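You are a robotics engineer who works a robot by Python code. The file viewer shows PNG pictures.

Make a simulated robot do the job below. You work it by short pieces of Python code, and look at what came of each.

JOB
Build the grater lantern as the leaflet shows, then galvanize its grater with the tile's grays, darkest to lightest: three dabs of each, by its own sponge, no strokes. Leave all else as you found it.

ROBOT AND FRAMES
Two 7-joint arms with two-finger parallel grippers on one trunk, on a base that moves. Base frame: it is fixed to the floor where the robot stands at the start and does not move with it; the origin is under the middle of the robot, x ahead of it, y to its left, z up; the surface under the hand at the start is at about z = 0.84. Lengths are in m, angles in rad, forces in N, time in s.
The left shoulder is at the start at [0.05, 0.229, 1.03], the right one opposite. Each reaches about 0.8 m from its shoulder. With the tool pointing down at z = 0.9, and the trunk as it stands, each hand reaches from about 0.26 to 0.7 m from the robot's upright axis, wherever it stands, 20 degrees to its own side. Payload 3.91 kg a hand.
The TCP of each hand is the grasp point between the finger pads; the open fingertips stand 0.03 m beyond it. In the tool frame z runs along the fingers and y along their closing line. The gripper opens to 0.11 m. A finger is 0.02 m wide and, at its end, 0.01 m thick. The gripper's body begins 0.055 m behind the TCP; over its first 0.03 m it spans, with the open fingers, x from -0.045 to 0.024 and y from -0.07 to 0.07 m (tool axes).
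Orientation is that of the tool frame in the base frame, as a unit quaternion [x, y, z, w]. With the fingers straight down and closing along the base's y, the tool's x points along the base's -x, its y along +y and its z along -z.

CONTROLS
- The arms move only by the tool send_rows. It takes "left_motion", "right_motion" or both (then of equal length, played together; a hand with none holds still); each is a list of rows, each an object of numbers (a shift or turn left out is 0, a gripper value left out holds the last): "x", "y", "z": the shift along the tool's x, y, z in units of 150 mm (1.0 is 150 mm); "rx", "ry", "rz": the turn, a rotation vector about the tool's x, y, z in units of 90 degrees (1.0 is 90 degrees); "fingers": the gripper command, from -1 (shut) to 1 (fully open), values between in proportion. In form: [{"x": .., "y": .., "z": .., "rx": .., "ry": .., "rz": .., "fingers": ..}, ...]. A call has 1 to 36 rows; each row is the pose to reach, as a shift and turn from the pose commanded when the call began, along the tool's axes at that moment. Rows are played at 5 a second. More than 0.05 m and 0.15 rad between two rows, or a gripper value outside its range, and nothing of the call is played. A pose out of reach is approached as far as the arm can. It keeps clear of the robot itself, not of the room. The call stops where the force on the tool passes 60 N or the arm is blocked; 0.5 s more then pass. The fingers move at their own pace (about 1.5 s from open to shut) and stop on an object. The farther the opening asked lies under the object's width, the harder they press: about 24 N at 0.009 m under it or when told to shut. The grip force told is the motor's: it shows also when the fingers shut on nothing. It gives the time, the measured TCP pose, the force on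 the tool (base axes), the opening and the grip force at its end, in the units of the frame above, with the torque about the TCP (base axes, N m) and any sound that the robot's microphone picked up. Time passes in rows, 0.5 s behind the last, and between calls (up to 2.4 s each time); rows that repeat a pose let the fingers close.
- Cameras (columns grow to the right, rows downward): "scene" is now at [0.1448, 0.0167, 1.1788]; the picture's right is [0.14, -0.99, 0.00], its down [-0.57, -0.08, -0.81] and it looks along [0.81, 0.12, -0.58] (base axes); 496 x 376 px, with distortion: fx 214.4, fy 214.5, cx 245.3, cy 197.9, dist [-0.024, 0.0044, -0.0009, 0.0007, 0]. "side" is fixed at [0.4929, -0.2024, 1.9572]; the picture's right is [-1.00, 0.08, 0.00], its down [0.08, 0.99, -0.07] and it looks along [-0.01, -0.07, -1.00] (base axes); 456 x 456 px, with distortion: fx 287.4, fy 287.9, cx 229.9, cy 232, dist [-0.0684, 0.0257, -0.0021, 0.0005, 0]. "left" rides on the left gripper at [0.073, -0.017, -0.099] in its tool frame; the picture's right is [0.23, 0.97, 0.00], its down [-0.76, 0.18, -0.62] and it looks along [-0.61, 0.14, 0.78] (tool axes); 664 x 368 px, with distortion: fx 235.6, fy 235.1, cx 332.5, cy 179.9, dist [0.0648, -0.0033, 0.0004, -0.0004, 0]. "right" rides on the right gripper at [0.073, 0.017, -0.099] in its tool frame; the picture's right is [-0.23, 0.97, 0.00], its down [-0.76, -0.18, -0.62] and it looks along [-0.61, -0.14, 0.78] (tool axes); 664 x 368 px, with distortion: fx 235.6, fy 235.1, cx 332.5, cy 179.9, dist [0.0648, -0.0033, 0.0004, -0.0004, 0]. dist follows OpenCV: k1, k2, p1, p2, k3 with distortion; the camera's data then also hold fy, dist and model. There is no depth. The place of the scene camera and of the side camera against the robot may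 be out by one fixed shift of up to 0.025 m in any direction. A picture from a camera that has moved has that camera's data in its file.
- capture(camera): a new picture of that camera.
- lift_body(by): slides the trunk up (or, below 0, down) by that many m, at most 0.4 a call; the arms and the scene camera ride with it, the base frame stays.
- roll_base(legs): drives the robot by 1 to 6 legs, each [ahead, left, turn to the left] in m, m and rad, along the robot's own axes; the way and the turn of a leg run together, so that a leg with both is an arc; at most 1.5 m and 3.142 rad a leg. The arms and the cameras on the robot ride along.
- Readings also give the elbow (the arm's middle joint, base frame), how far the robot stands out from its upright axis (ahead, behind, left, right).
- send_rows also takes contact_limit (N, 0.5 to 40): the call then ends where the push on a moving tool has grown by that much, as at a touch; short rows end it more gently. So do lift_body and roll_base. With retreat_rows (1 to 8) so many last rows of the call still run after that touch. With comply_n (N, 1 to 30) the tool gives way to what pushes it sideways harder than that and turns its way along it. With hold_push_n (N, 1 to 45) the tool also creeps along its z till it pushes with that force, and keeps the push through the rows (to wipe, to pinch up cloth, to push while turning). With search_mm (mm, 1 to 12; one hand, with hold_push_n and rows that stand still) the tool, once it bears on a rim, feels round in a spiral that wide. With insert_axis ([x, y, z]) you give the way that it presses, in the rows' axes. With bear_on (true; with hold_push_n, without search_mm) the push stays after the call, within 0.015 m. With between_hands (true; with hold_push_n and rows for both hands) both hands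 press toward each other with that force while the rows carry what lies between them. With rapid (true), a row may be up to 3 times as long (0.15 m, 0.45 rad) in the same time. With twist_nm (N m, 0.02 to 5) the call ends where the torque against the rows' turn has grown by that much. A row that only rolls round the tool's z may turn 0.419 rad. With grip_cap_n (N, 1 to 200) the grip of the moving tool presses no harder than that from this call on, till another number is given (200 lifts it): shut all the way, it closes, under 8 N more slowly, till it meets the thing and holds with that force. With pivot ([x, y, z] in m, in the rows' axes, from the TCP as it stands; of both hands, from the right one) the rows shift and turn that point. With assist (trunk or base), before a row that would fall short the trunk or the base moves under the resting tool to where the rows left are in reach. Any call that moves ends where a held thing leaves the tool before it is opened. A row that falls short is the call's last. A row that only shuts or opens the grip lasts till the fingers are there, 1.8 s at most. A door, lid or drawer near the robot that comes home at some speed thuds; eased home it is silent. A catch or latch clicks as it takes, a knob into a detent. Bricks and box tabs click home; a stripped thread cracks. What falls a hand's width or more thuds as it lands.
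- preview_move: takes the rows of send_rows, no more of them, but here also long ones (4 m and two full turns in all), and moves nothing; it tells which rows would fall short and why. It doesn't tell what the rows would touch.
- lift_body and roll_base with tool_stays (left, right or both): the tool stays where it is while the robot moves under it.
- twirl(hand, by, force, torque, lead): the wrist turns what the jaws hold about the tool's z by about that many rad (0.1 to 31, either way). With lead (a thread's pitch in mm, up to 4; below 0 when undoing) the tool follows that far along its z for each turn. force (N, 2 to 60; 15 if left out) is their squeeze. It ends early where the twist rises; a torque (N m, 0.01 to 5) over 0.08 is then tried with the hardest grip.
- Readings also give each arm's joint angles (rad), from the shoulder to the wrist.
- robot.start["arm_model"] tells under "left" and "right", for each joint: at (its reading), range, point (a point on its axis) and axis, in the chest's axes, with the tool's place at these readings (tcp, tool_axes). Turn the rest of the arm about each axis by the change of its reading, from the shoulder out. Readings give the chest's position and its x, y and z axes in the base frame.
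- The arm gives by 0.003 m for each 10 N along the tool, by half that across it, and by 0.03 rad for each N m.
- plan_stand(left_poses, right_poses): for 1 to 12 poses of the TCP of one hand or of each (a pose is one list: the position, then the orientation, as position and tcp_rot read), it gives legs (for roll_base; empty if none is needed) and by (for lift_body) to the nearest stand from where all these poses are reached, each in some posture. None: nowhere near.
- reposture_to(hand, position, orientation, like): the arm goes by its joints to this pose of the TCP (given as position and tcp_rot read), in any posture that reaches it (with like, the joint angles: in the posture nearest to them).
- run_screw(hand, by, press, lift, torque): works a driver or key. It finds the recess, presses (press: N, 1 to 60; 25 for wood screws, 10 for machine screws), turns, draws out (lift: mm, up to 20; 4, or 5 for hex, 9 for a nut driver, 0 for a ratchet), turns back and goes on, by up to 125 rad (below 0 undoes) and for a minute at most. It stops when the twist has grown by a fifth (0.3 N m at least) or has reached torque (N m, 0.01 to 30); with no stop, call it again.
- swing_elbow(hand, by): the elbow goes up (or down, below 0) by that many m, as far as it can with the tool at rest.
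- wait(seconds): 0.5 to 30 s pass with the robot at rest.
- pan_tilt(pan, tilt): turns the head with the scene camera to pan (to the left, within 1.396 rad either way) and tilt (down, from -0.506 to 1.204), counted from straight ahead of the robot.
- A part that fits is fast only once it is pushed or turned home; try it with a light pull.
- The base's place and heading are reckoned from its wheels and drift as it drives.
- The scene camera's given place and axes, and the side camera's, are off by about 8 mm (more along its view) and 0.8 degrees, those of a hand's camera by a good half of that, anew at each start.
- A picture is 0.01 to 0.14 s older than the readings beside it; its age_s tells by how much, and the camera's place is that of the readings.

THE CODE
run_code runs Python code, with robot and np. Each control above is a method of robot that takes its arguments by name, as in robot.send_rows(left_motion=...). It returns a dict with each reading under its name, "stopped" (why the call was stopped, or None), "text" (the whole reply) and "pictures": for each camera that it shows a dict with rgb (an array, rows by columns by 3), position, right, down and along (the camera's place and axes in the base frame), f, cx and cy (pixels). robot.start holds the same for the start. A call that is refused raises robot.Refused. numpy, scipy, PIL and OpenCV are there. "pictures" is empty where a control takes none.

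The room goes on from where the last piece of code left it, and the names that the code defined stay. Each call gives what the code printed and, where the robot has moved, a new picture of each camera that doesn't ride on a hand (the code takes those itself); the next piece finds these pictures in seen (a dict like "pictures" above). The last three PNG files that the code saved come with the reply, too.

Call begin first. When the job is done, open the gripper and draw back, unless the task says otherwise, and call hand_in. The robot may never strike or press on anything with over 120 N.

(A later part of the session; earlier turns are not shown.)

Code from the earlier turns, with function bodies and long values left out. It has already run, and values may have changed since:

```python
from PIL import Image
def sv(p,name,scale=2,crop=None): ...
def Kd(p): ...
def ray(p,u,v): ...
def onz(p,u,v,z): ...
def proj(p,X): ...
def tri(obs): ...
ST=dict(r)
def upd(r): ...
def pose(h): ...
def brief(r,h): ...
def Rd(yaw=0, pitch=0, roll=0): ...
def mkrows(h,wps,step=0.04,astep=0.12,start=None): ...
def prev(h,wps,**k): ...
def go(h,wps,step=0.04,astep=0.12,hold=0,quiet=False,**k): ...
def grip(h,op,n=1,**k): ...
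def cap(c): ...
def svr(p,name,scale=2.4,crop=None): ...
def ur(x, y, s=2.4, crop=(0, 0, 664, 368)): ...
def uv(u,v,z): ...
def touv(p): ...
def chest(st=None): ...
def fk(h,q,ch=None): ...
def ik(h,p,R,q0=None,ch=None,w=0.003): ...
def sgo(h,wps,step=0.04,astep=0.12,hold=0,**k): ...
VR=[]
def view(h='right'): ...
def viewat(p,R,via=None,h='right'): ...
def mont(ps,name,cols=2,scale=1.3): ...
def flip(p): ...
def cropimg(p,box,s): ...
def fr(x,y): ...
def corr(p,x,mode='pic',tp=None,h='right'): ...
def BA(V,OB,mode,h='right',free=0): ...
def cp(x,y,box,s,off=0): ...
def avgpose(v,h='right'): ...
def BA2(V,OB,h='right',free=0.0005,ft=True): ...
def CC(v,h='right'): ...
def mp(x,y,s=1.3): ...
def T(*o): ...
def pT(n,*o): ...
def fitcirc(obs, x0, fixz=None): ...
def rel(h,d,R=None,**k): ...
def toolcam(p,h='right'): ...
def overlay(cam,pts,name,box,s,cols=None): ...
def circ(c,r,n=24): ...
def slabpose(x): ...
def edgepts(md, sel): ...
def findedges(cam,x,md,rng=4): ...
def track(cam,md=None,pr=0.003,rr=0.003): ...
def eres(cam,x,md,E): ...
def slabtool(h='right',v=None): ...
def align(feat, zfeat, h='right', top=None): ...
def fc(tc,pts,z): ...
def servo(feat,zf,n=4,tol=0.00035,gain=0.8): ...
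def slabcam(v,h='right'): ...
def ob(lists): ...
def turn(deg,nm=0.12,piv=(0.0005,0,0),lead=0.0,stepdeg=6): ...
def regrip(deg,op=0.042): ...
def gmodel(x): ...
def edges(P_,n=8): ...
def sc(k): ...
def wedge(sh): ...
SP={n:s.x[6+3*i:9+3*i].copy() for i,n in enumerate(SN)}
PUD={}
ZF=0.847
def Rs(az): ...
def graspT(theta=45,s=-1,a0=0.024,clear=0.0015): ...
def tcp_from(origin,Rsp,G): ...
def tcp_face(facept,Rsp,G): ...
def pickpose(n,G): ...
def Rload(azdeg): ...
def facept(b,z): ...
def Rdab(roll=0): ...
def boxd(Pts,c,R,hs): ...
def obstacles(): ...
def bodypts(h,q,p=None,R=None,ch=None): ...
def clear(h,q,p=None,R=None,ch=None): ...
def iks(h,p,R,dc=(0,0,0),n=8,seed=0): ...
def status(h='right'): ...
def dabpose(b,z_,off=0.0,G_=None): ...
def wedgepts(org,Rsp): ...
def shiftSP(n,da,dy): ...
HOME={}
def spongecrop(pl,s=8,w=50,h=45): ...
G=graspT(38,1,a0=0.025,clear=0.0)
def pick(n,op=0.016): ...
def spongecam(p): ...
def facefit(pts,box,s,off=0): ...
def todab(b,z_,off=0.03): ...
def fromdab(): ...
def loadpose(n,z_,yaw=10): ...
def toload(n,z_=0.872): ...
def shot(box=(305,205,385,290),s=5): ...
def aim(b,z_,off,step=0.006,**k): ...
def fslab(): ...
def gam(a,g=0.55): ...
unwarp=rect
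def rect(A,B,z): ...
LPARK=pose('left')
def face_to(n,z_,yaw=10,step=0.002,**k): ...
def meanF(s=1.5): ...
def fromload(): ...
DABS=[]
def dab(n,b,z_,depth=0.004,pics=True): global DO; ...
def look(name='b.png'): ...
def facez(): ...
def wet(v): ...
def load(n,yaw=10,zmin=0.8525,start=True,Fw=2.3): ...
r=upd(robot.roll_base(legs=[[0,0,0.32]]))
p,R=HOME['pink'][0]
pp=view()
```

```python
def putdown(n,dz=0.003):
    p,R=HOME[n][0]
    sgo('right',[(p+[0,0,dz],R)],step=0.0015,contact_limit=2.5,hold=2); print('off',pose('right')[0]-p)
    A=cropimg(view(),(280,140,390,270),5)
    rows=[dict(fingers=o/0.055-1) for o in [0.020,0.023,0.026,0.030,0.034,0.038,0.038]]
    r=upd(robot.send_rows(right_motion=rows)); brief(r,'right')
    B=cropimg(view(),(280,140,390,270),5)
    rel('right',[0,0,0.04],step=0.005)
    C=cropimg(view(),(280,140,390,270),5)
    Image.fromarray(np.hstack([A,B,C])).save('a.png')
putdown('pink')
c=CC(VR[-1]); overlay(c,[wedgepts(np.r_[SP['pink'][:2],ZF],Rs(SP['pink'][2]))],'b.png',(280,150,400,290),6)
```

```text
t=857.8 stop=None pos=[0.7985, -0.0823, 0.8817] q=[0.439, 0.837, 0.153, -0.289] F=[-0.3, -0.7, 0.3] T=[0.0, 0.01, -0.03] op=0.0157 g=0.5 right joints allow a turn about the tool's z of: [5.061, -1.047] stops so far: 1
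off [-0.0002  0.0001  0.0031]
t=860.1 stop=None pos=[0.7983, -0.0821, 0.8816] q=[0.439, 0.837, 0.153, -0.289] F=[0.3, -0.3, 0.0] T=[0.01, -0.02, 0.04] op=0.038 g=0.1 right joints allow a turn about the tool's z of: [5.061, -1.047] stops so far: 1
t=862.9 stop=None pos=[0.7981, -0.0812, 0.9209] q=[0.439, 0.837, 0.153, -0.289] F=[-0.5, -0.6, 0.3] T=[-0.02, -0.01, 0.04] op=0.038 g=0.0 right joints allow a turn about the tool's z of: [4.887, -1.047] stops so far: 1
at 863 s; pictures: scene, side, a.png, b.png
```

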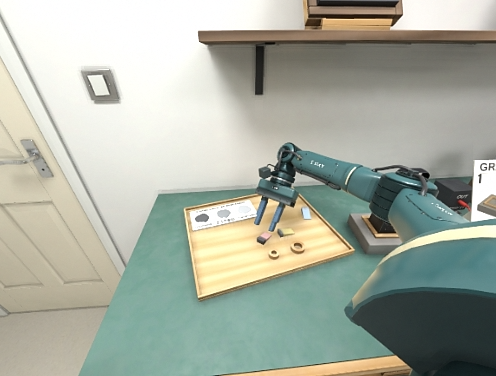

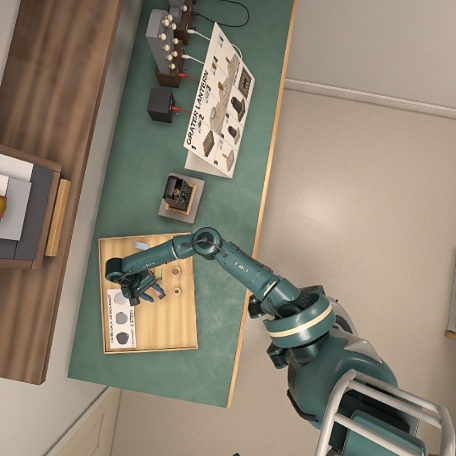

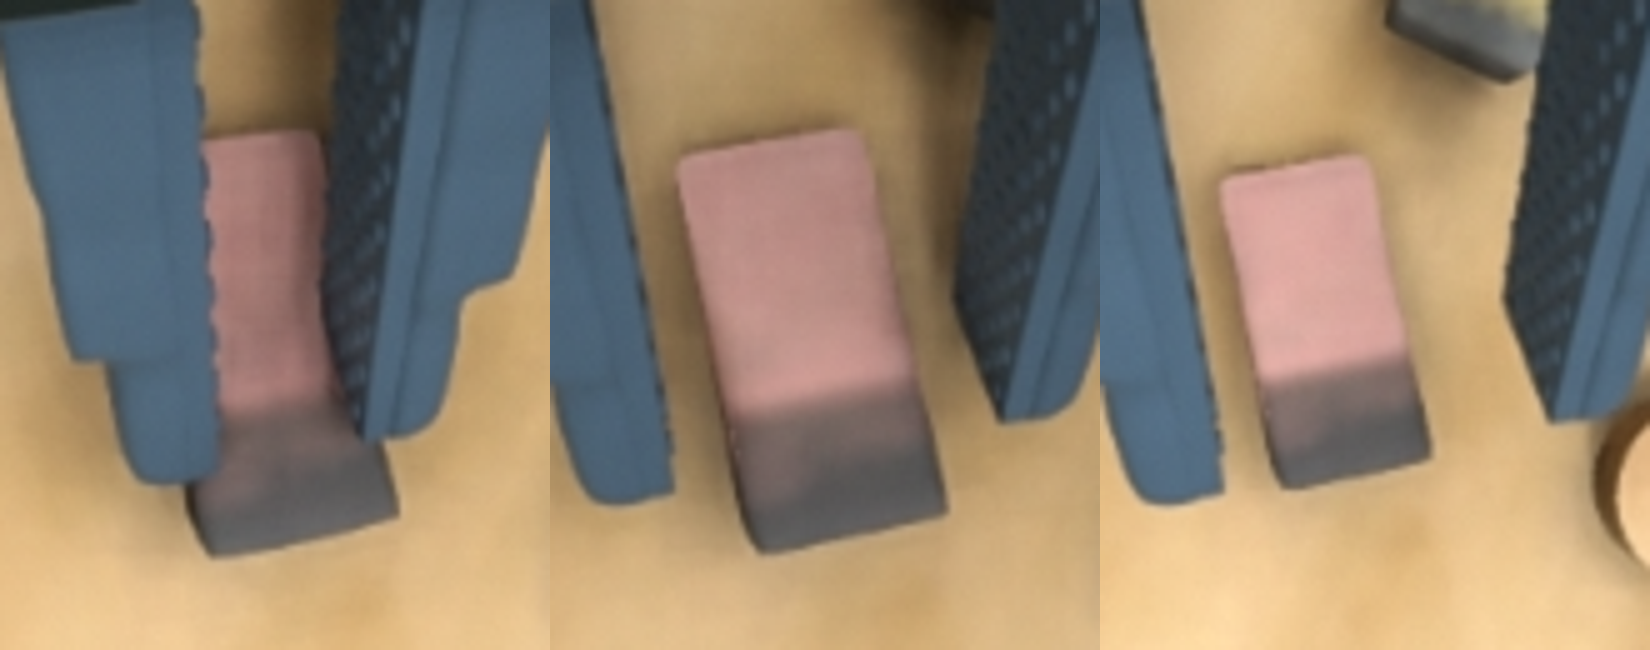

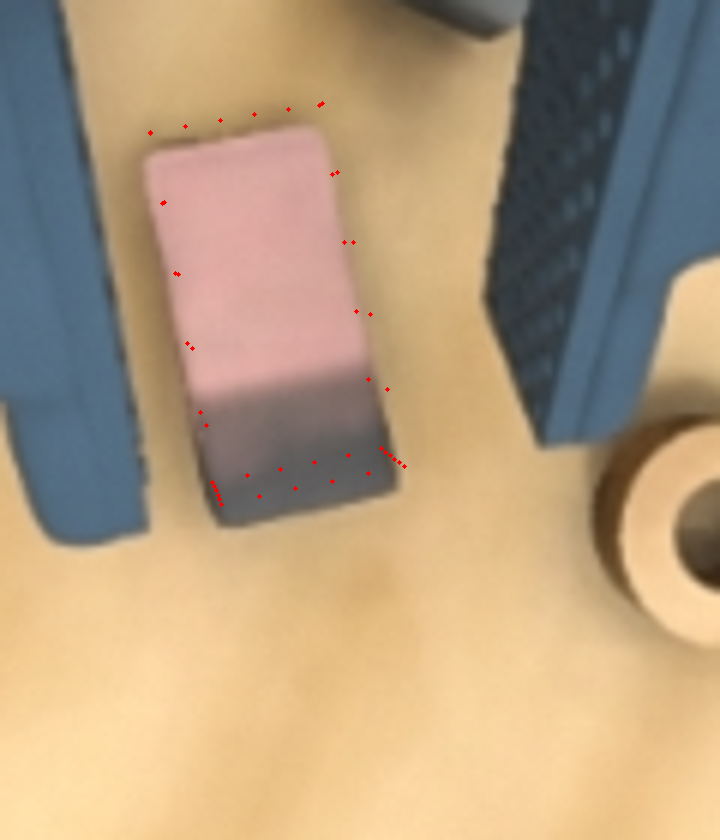

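```python
p,R=pickpose('yellow',G); print(touv(p))
p0,R0=pose('right')
sgo('right',[(p0+[0,0,0.05],R0)],step=0.02,quiet=True)
pm=(p0+p)/2; pm[2]=p0[2]+0.06
sgo('right',[(pm,Rd(-72,-38))],step=0.015,astep=0.08,contact_limit=6); status()
sgo('right',[(p+[0,0,0.09],R)],step=0.015,astep=0.08,contact_limit=6); status()
pp=view(); svr(pp,'a.png',2)
```

```text
[0.8049 0.0392 0.8768]
t=866.2 stop=None pos=[0.7945, -0.1192, 0.9803] q=[0.556, 0.765, 0.192, -0.263] F=[0.0, -0.4, -0.7] T=[0.04, 0.0, -0.01] op=0.038 g=0.2 right joints allow a turn about the tool's z of: [4.712, -1.396] stops so far: 1
  q [0.935, 1.297, -0.89, 1.216, -1.082, 1.63, -1.644] elbow [ 0.5849 -0.1409  1.133 ] clear [(0.083, 'fore', 'lantern'), (0.11, 'upper', 'lantern'), (0.139, 'body', 'table')]
t=868.3 stop=None pos=[0.79, -0.1582, 0.967] q=[0.669, 0.668, 0.23, -0.23] F=[0.4, 0.5, 0.4] T=[0.0, 0.02, 0.0] op=0.038 g=0.0 right joints allow a turn about the tool's z of: [4.538, -1.396] stops so far: 1
  q [0.78, 1.477, -0.908, 1.312, -0.935, 1.36, -1.522] elbow [ 0.5536 -0.1767  1.1588] clear [(0.059, 'fore', 'lantern'), (0.099, 'wrist', 'lantern'), (0.126, 'body', 'table')]
at 869 s; pictures: scene, side, a.png
```

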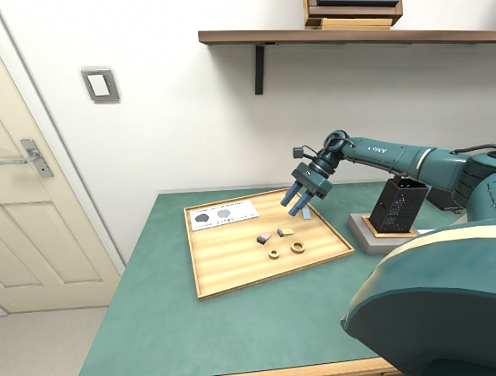

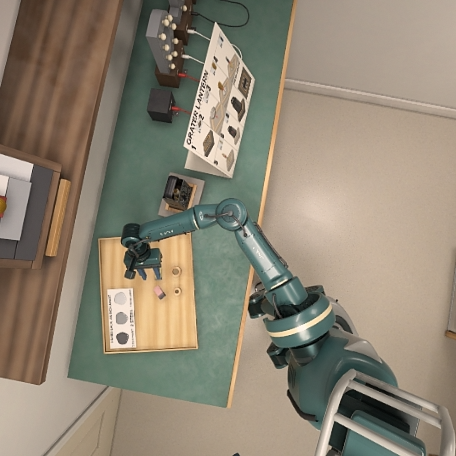

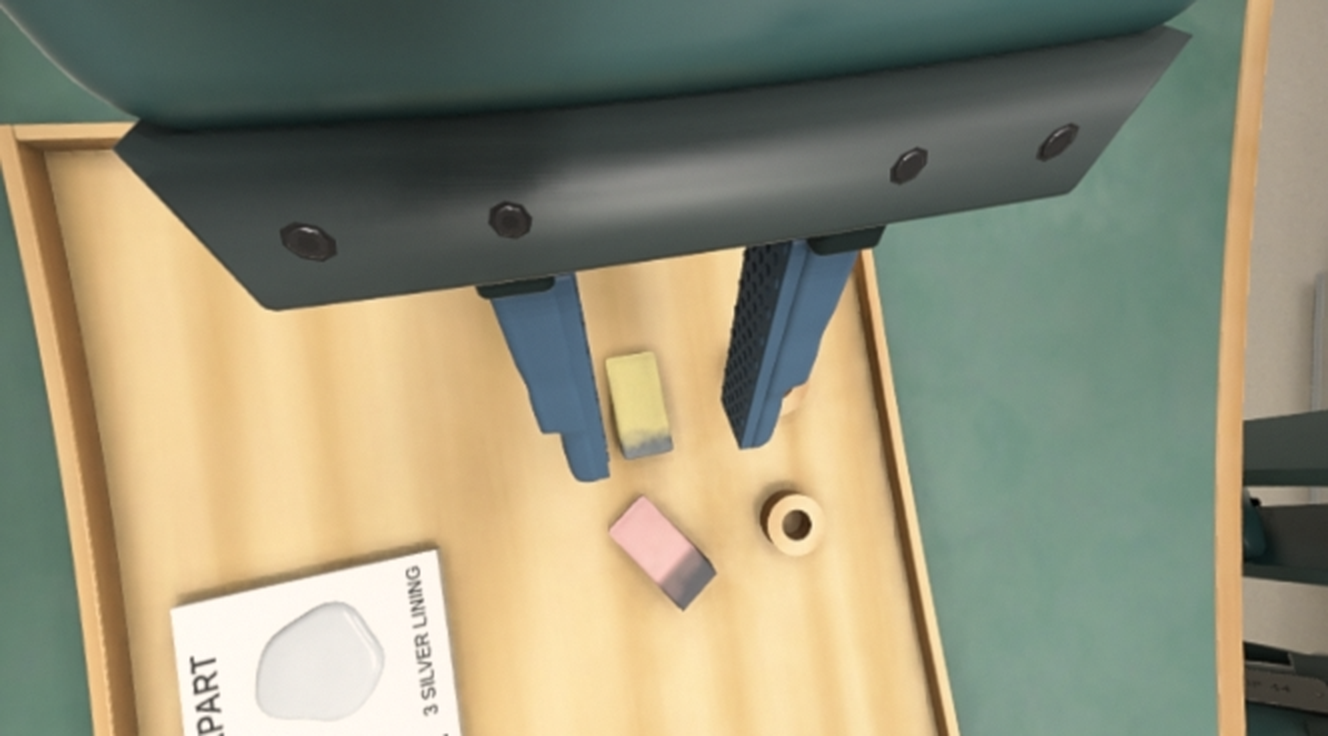

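```python
sgo('right',[(p+[0,0,0.05],R)],step=0.012,contact_limit=4); status()
sgo('right',[(p+[0,0,0.025],R)],step=0.008,contact_limit=4); status()
pp=view(); c=CC(VR[-1]); overlay(c,[wedgepts(np.r_[SP['yellow'][:2],ZF],Rs(SP['yellow'][2]))],'b.png',(280,150,400,290),6)
cs=cap('scene'); Image.fromarray(cropimg(cs,(300,120,460,260),6)).save('a.png')
```

```text
t=870.9 stop=None pos=[0.7904, -0.1551, 0.9272] q=[0.669, 0.669, 0.23, -0.23] F=[0.0, -0.5, 0.6] T=[-0.03, 0.02, 0.01] op=0.038 g=0.0 right joints allow a turn about the tool's z of: [4.538, -1.396] stops so far: 1
  q [0.721, 1.436, -0.935, 1.276, -0.925, 1.29, -1.585] elbow [ 0.5572 -0.1702  1.1471] clear [(0.048, 'fore', 'lantern'), (0.086, 'body', 'table'), (0.095, 'wrist', 'lantern')]
t=872.3 stop=None pos=[0.7912, -0.1582, 0.9012] q=[0.669, 0.669, 0.23, -0.23] F=[0.4, 0.3, 0.2] T=[-0.01, 0.03, 0.01] op=0.038 g=0.0 right joints allow a turn about the tool's z of: [4.538, -1.396] stops so far: 1
  q [0.686, 1.403, -0.949, 1.234, -0.916, 1.26, -1.635] elbow [ 0.5601 -0.1672  1.1408] clear [(0.043, 'fore', 'lantern'), (0.06, 'body', 'table'), (0.093, 'wrist', 'lantern')]
at 873 s; pictures: scene, side, b.png, a.png
```

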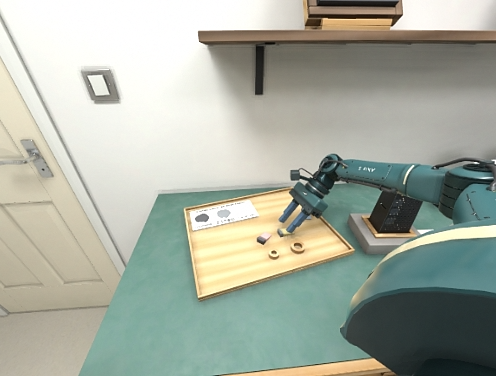

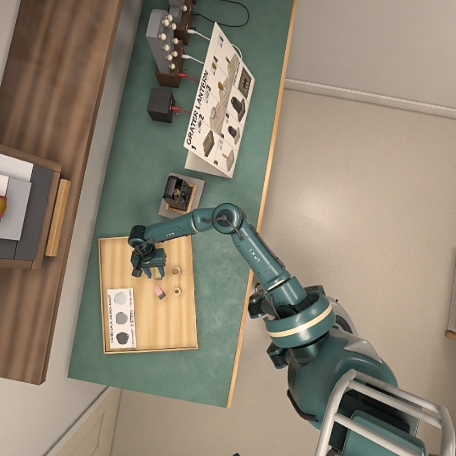

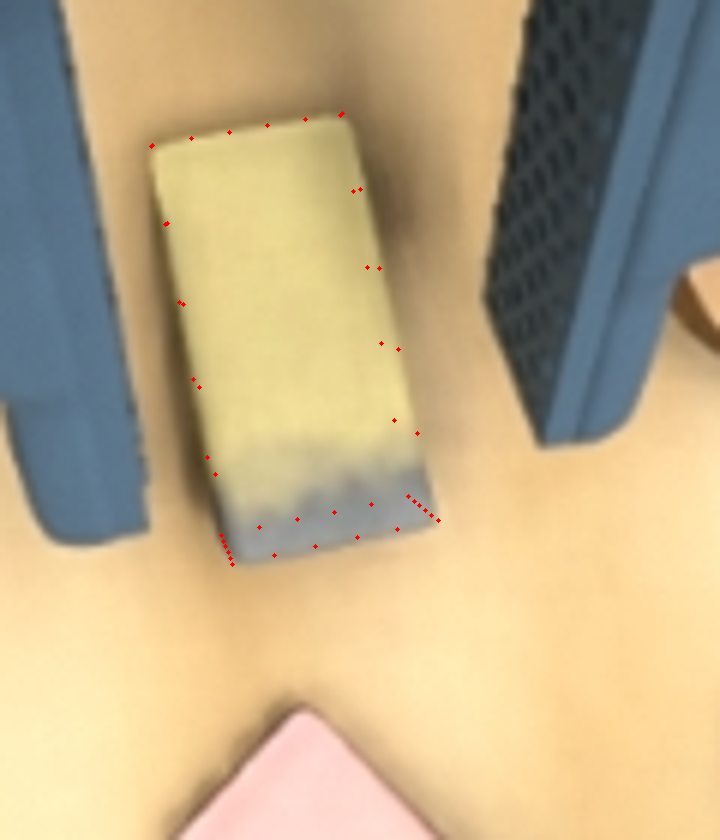

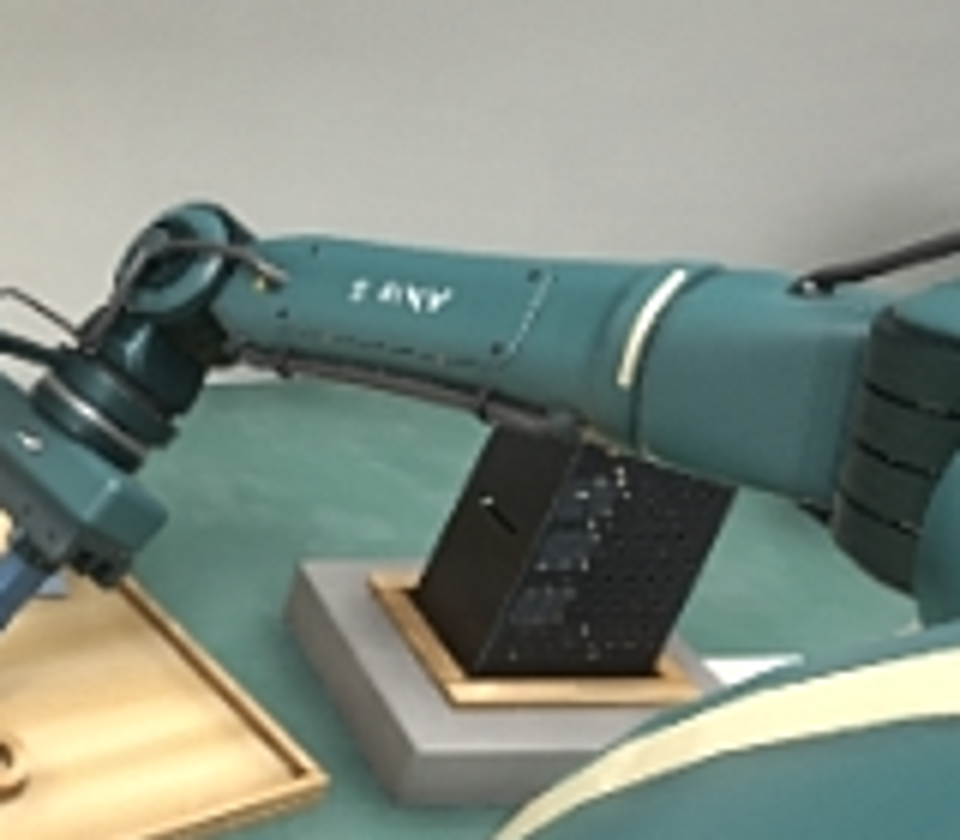

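```python
pick('yellow'); status()
Image.fromarray(np.hstack([cropimg(HOME['pink'][1],(280,140,390,270),5),cropimg(HOME['yellow'][1],(280,140,390,270),5)])).save('b.png')
```

```text
t=874.4 stop=None pos=[0.7899, -0.1562, 0.8807] q=[0.669, 0.669, 0.23, -0.23] F=[0.0, 0.0, -0.6] T=[-0.03, 0.01, 0.01] op=0.038 g=0.1 right joints allow a turn about the tool's z of: [4.712, -1.396] stops so far: 1
t=877.0 stop=stopped in row 11 (right hand): the force on the tool changed by as much as was asked; the commanded pose now lies on the row's line, as far along as the tool got pos=[0.7909, -0.1561, 0.877] q=[0.669, 0.668, 0.231, -0.229] F=[-1.1, -0.9, 0.7] T=[0.0, -0.03, -0.03] op=0.038 g=0.0 right joints allow a turn about the tool's z of: [4.712, -1.396] stops so far: 1 stopped in row 11 (right hand): the force on the tool changed by as much as was asked; the commanded pose now lies on the row's line, as far along as the tool got
touch at [0.0004 0.0006 0.0002]
t=879.5 stop=None pos=[0.791, -0.1561, 0.8773] q=[0.669, 0.668, 0.231, -0.229] F=[-0.3, 0.0, 0.2] T=[0.01, 0.04, 0.0] op=0.0162 g=1.1 right joints allow a turn about the tool's z of: [4.712, -1.396] stops so far: 1
t=882.3 stop=None pos=[0.7913, -0.1569, 0.9135] q=[0.669, 0.668, 0.231, -0.229] F=[-0.1, -0.3, 1.1] T=[0.02, -0.01, -0.02] op=0.0162 g=0.8 right joints allow a turn about the tool's z of: [4.538, -1.396] stops so far: 1
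t=882.8 stop=None pos=[0.7911, -0.157, 0.9133] q=[0.669, 0.668, 0.231, -0.229] F=[0.9, 0.3, 0.1] T=[-0.02, -0.03, 0.02] op=0.0162 g=1.2 stops so far: 1
  q [0.691, 1.419, -0.932, 1.255, -0.922, 1.271, -1.611] elbow [ 0.5554 -0.1674  1.1398] clear [(0.045, 'fore', 'lantern'), (0.072, 'body', 'table'), (0.093, 'wrist', 'lantern')]
at 883 s; pictures: scene, side, a.png, b.png
```

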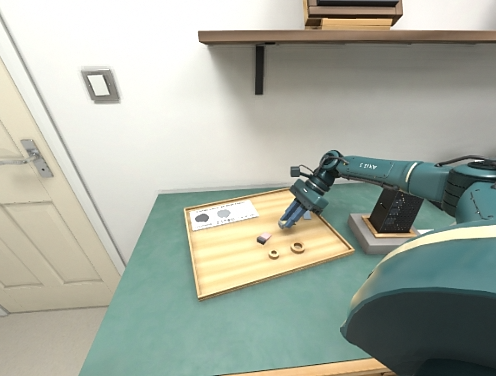

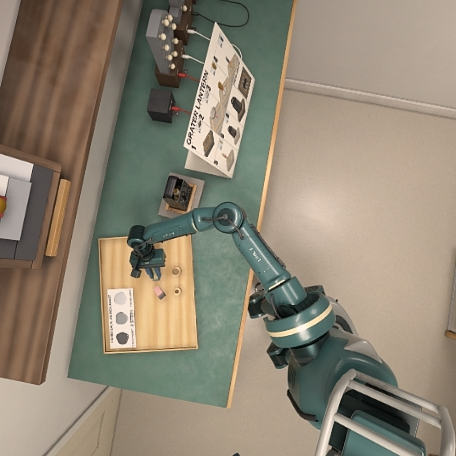

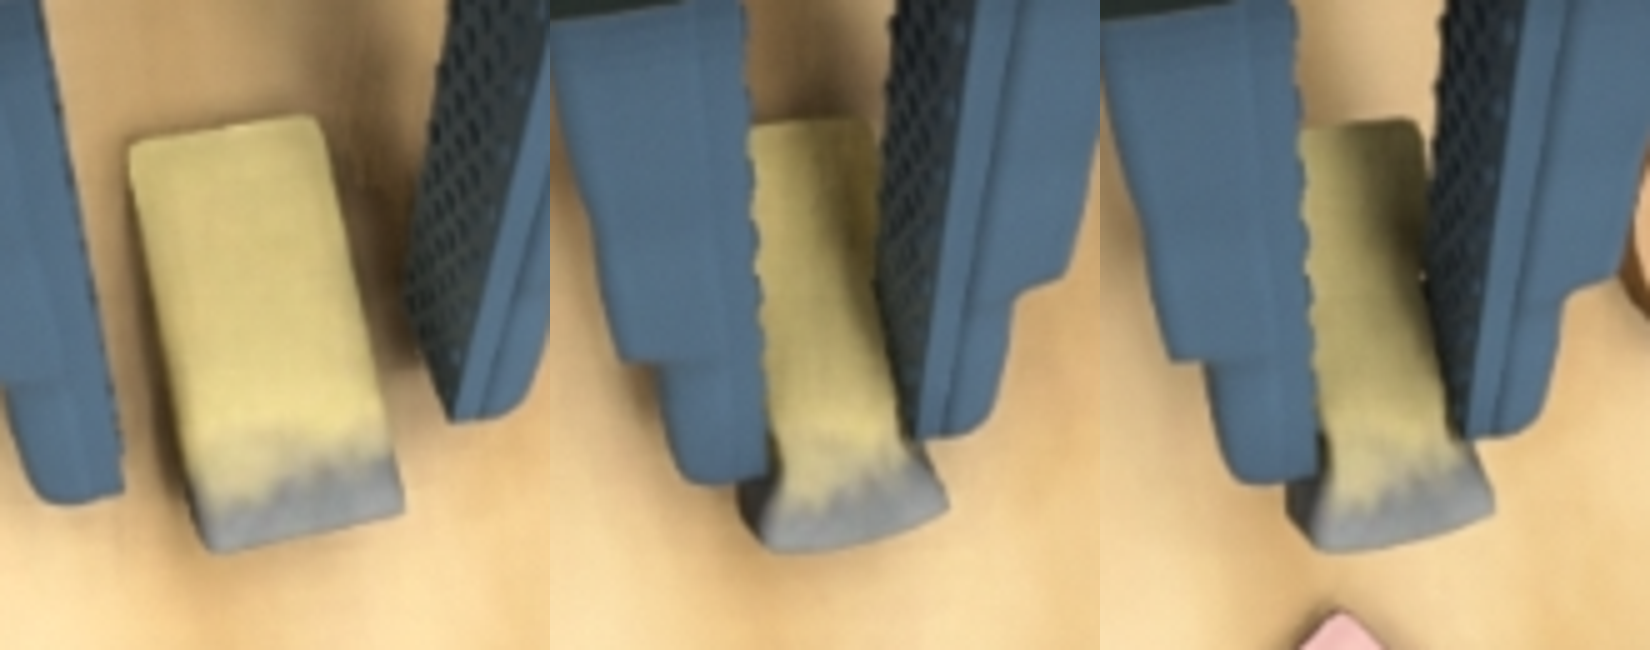

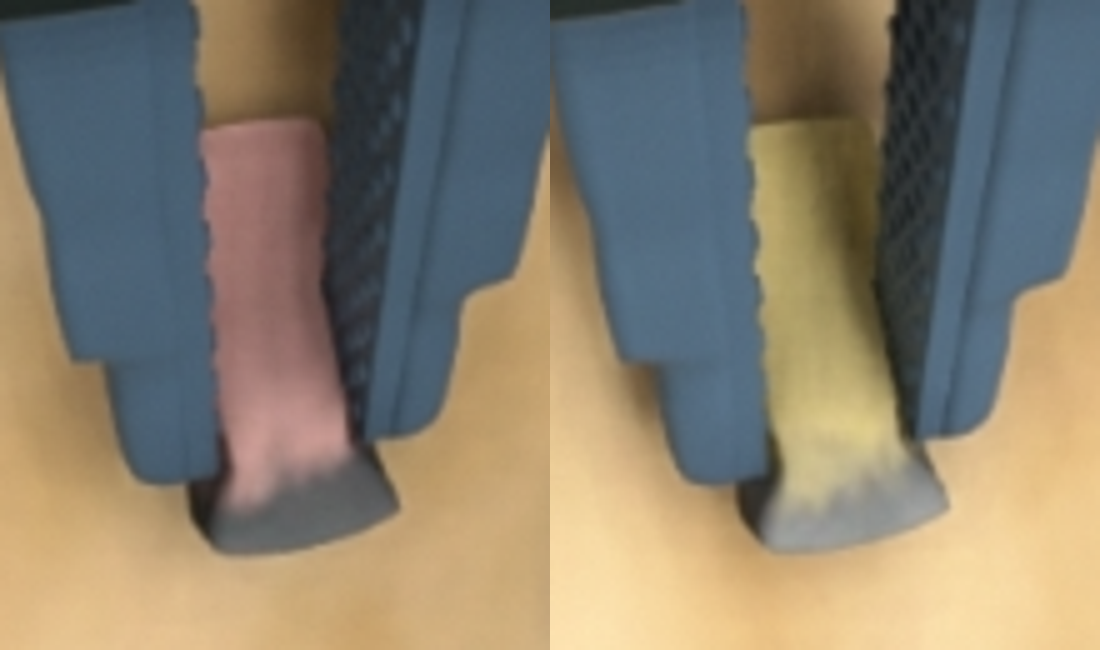

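```python
p0,R0=pose('right')
sgo('right',[(p0+[0,0,0.06],R0)],step=0.015,quiet=True)
sgo('right',[(uv(0.78,0.13,0.99),Rd(-65,-30)),(uv(0.72,0.28,1.0),Rd(-30,10))],step=0.025); status()
r=upd(robot.roll_base(legs=[[0,0,-0.32]])); brief(r,'right'); print(r['robot x, y, heading']); status()
for n,yaws in (('yellow',(10,0,-10)),('blue',(0,-10,-20,-30))):
    for yaw in yaws:
        p,R=loadpose(n,0.853,yaw); cam=p+R.apply([0.073,0.017,-0.099])
        t=robot.preview_move(right_motion=mkrows('right',[(uv(0.76,0.16,1.01),Rd(-20,20)),(p+[0,0,0.08],R),(p,R)],0.03,0.12))['text']
        print(n,yaw,'cam',touv(cam),t[:100])
print('pink corners',[touv(q) for q in np.r_[SP['pink'][:2],ZF]+Rs(SP['pink'][2]).apply([[0,.012,0],[0,-.012,0],[.052,.012,0],[.052,-.012,0]])])
```

```text
t=886.9 stop=None pos=[0.7671, 0.0969, 1.0004] q=[0.257, 0.963, -0.02, 0.085] F=[0.7, 0.4, 0.2] T=[0.01, 0.01, 0.0] op=0.0167 g=1.5 right joints allow a turn about the tool's z of: [4.363, -1.571] stops so far: 1
  q [1.271, 0.831, -1.157, 1.787, -1.908, 1.82, -1.412] elbow [ 0.6438 -0.0044  1.1261] clear [(0.16, 'upper', 'lantern'), (0.173, 'fore', 'lantern'), (0.189, 'fore', 'shelf')]
t=888.4 stop=None pos=[0.719, -0.0675, 1.0015] q=[0.405, 0.91, -0.035, 0.079] F=[0.3, -0.1, 0.2] T=[-0.01, -0.02, 0.01] op=0.0167 g=1.3 stops so far: 1
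[0.2234, 0.1673, 0.041]
  q [1.272, 0.827, -1.159, 1.782, -1.906, 1.826, -1.414] elbow [ 0.5562 -0.1351  1.1271] clear [(0.132, 'upper', 'lantern'), (0.145, 'fore', 'lantern'), (0.189, 'fore', 'shelf')]
yellow 10 cam [0.7741 0.1974 0.8905] every row is in reach
yellow 0 cam [0.7687 0.2222 0.8905] every row is in reach
yellow -10 cam [0.7677 0.2476 0.8905] every row is in reach
blue 0 cam [0.7841 0.1512 0.8905] every row is in reach
blue -10 cam [0.7831 0.1766 0.8905] every row is in reach
blue -20 cam [0.7865 0.2018 0.8905] every row is in reach
blue -30 cam [0.7943 0.226  0.8905] every row is in reach
pink corners [array([0.7972, 0.0933, 0.847 ]), array([0.8131, 0.1113, 0.847 ]), array([0.7582, 0.1277, 0.847 ]), array([0.7741, 0.1457, 0.847 ])]
at 888 s; pictures: scene, side
```

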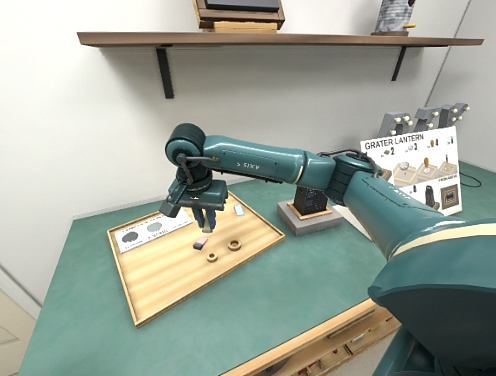

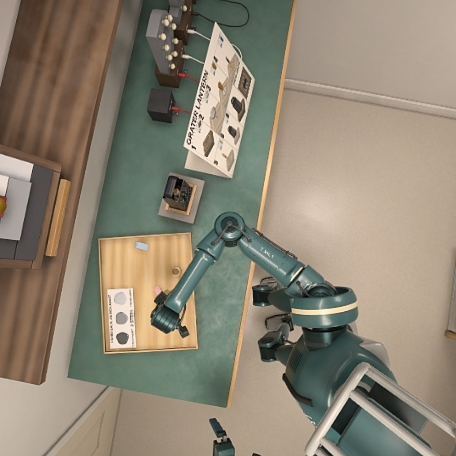

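```python
p,R=loadpose('yellow',0.872,0)
sgo('right',[(uv(0.76,0.16,1.01),Rd(-20,20)),(p+[0,0,0.06],R),(p,R)],step=0.025,quiet=True); status()
A=shot((280,180,410,310),5); svr(VR[-1][0],'b.png',2)
c=CC(VR[-1]); th=np.linspace(0,2*np.pi,24)
overlay(c,[np.c_[PUD['yellow'][0]+0.012*np.cos(th),PUD['yellow'][1]+0.012*np.sin(th),np.full(24,0.858)]],'a.png',(280,180,410,310),6); print(wet(VR[-1]))
```

```text
q [1.168, 0.496, -1.417, 1.23, -2.7, 0.857, -1.997] elbow [ 0.5753 -0.0414  1.078 ] clear [(0.025, 'cam', 'table'), (0.063, 'body', 'table'), (0.086, 'wrist', 'table')]
face [0.9123 0.2406 0.8704] F [-0.8, -0.5, -0.2] g 0.8 []
(array([106.,  95.,  63.]), np.float64(1.124), np.float64(0.668))
at 892 s; pictures: scene, side, b.png, a.png
```

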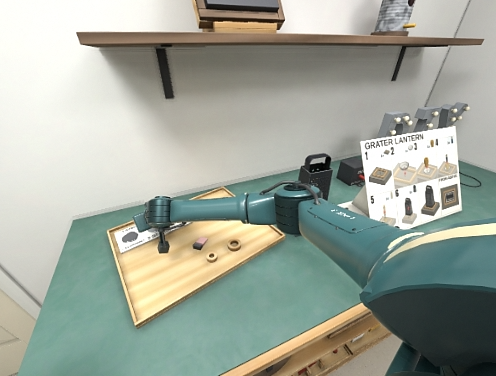

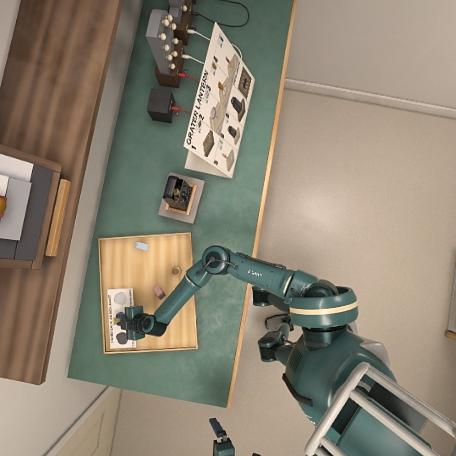

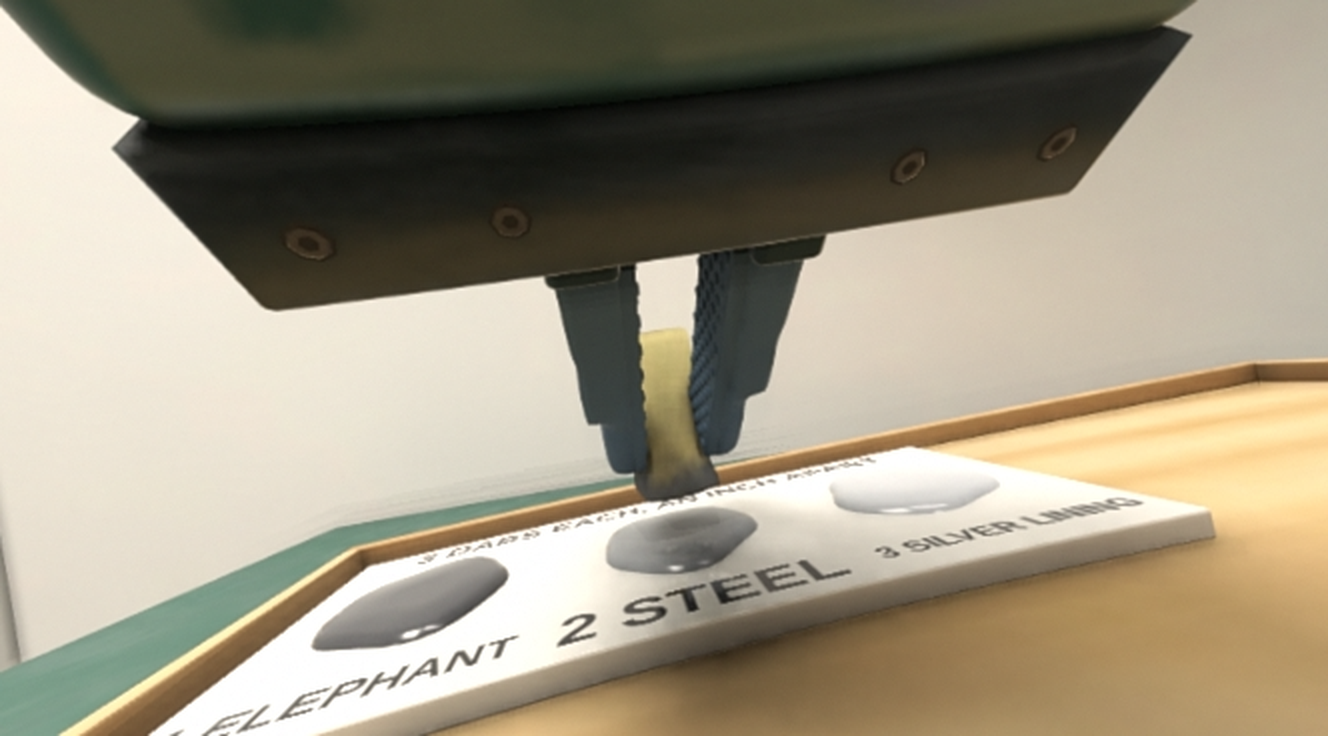

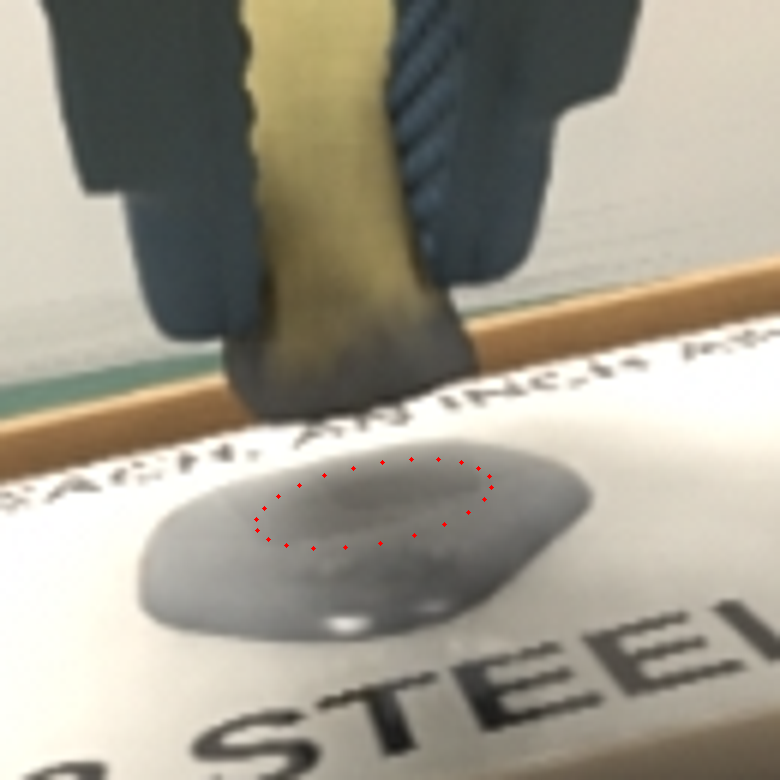

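```python
load('yellow',0,zmin=0.853,start=False,Fw=2.0); brief(ST,'right')
```

```text
face [0.9123 0.2405 0.8706] F [-0.2, -0.3, 0.5] g 0.7 []
before (array([102.,  90.,  60.]), np.float64(1.127), np.float64(0.666))
z 0.8554 F [ 0.04 -0.23  1.27]
z 0.8552 F [-0.37 -0.16  1.56]
z 0.854 F [-0.07  0.23  1.8 ]
z 0.8531 F [-0.32 -0.36  2.63]
face [0.9128 0.2397 0.8531] F [0.6, 0.6, 2.6] g 1.5 []
face [0.9129 0.2411 0.871 ] F [1.0, 0.1, -0.3] g 1.4 []
after (array([72., 69., 62.]), np.float64(1.051), np.float64(0.9))
t=906.0 stop=None pos=[0.922, 0.0132, 0.905] q=[0.0, 0.898, -0.001, 0.441] F=[1.0, 0.1, -0.3] T=[0.01, -0.01, 0.0] op=0.0161 g=1.4 stops so far: 1
at 906 s; pictures: scene, side, c.png
```

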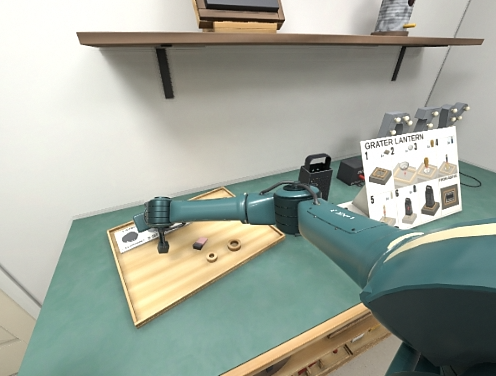

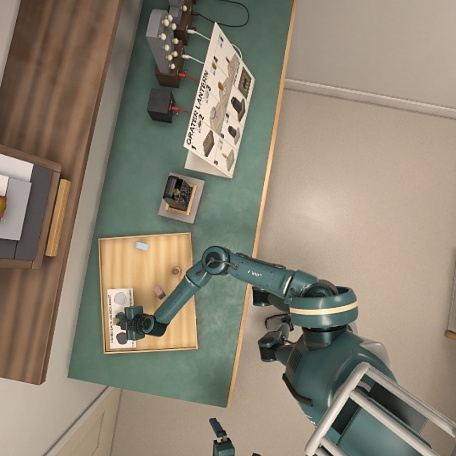

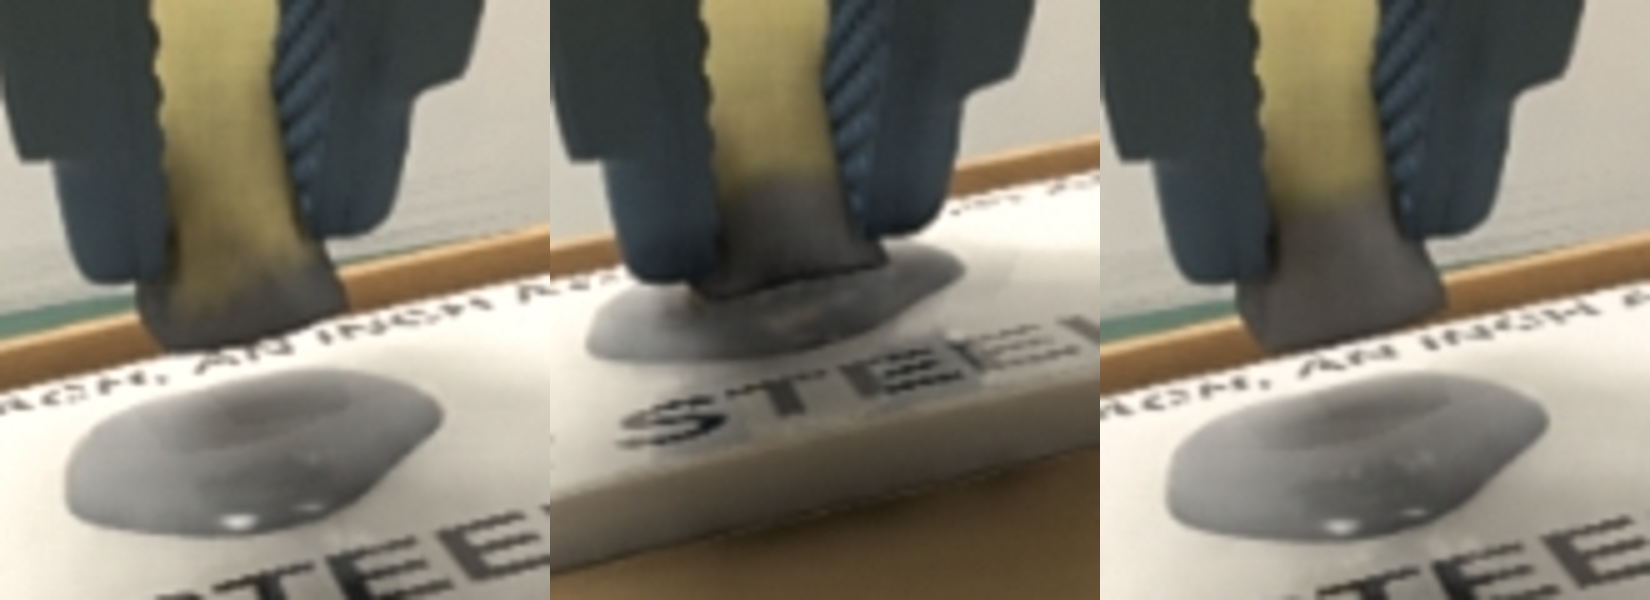

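```python
fromload(); todab(0.0,0.978); dab('yellow',-0.0003,0.9785,depth=0.0042); print(wet(VR[-4]),wet(VR[-1]))
```

```text
t=915.3 stop=None pos=[0.5915, -0.3924, 1.0028] q=[0.938, -0.161, 0.304, 0.053] F=[-0.5, -0.3, -0.3] T=[0.01, 0.0, -0.01] op=0.0161 g=1.3 right joints allow a turn about the tool's z of: [2.443, -3.665] stops so far: 1
  q [1.082, 1.995, -1.34, 2.014, -1.84, 0.738, 0.604] elbow [ 0.2781 -0.2943  1.2389] clear [(0.059, 'cam', 'lantern'), (0.064, 'body', 'leaflet'), (0.07, 'body', 'lantern')]
track [0.0009 0.0014 0.0012 0.0003 0.     0.0007] 116 0.23
track [ 0.001   0.0004  0.0003  0.0002 -0.0001  0.0002] 96 0.39
b -0.0004 z 0.9785 gap 0.0097
stop None F [-1.2   0.57  0.32] ax -1.333933770868295
track [ 0.0007  0.0015  0.001   0.0002 -0.0002  0.0001] 83 0.23
b 0.0001 z 0.9782 gap -0.0033
(array([165., 163., 156.]), np.float64(1.015), np.float64(0.957)) (array([183., 178., 166.]), np.float64(1.027), np.float64(0.932))
at 924 s; pictures: scene, side, a.png, b.png
```

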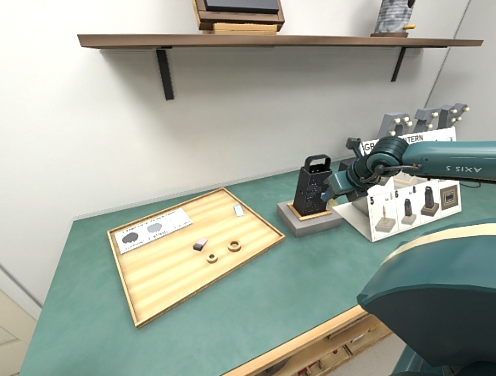

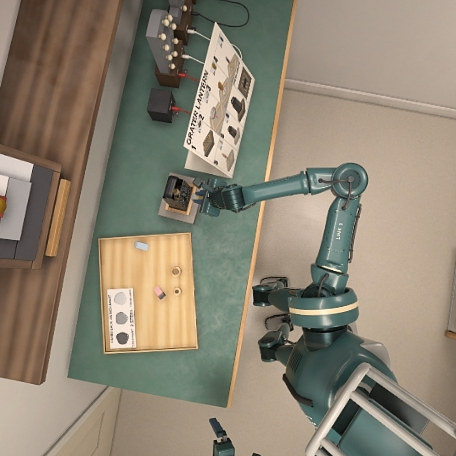

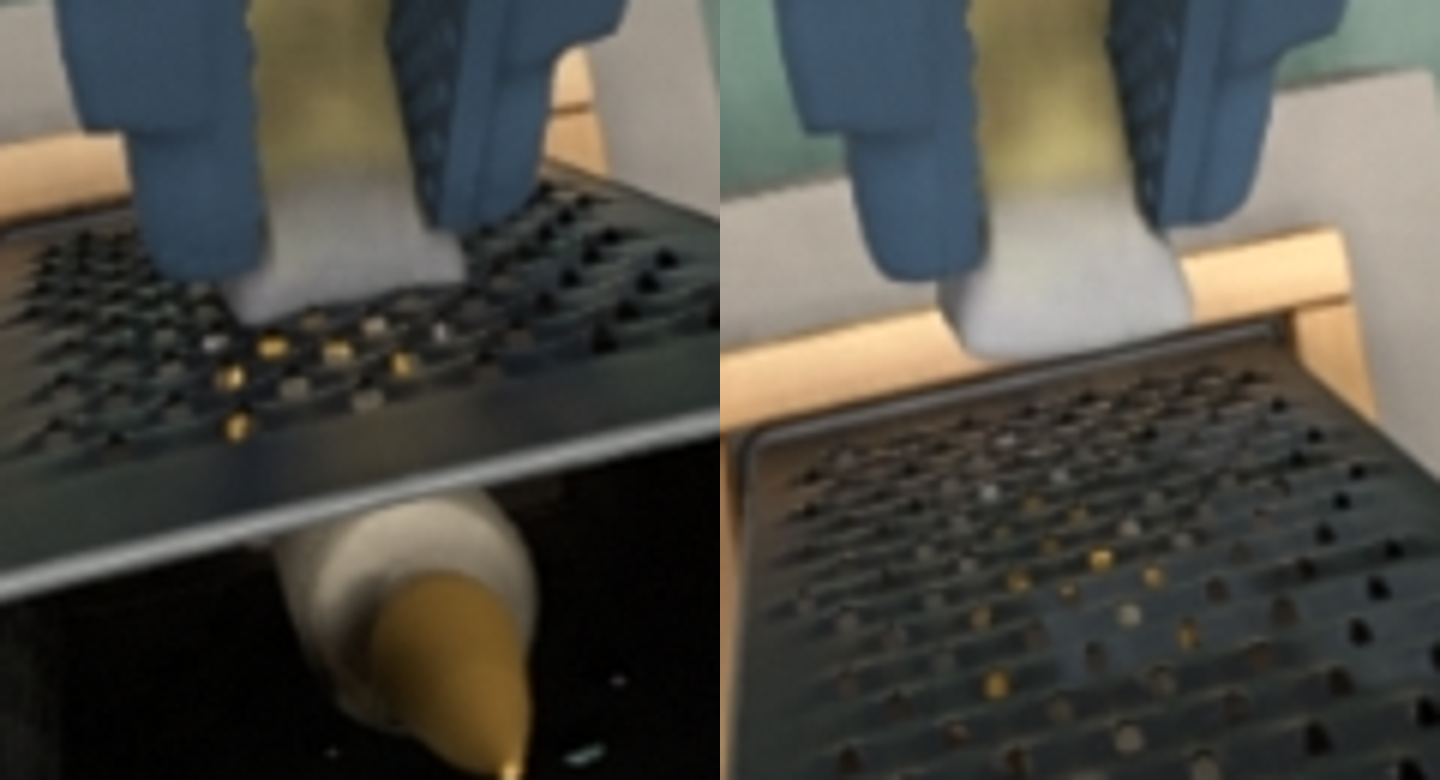

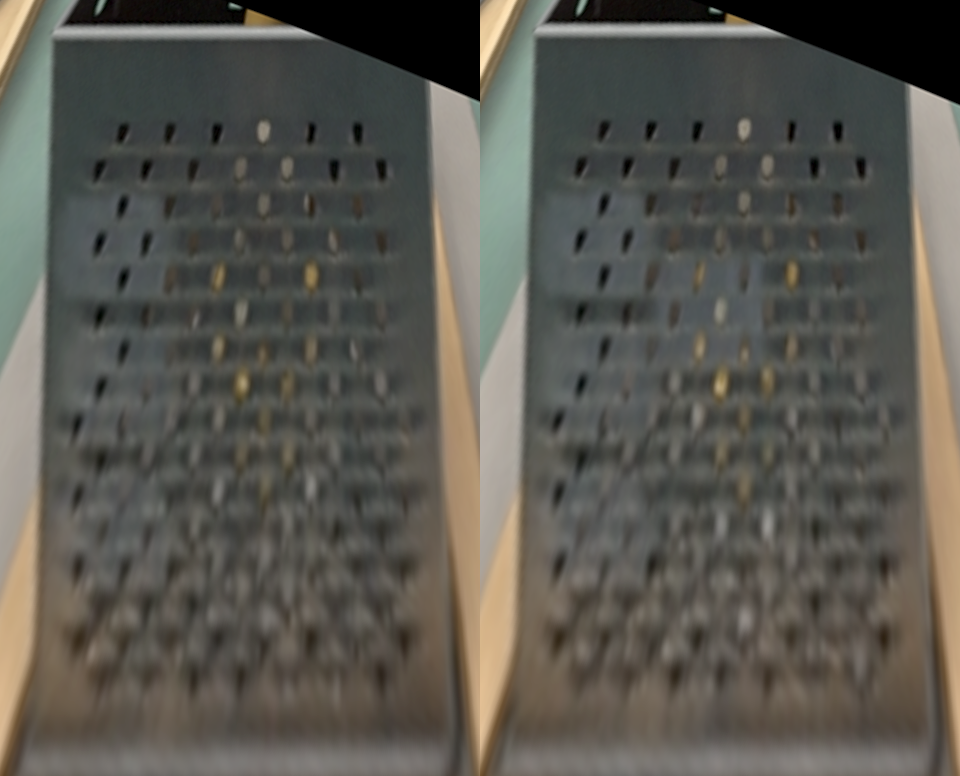

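```python
V5=look()
def patchvals(v,pts,cam=None):
    a=unwarp(v,cam=cam or CC(v)).astype(float)
    for b,z_ in pts:
        x=int((0.048-b)*5000); y=int((1.04-z_)*5000)
        print((b,z_),np.round(np.median(a[y-30:y+30,x-30:x+30].reshape(-1,3),0)))
PTS=[(0.027,0.991),(0.027,0.964),(0.027,0.934),(0.003,0.978),(0.003,0.949),(0.003,1.006),(-0.022,0.991),(-0.022,0.964),(-0.022,0.934)]
patchvals(V5,PTS)
```

```text
q [0.944, 1.89, -1.246, 2.166, -1.972, 0.606, -2.532] elbow [ 0.3146 -0.2991  1.2411] clear [(0.051, 'body', 'lantern'), (0.102, 'wrist', 'lantern'), (0.139, 'body', 'slab')]
(0.027, 0.991) [50. 52. 55.]
(0.027, 0.964) [47. 52. 54.]
(0.027, 0.934) [45. 49. 50.]
(0.003, 0.978) [48. 51. 53.]
(0.003, 0.949) [33. 34. 33.]
(0.003, 1.006) [37. 37. 36.]
(-0.022, 0.991) [38. 38. 37.]
(-0.022, 0.964) [39. 39. 37.]
(-0.022, 0.934) [35. 36. 35.]
at 932 s; pictures: scene, side, a.png, b.png
```

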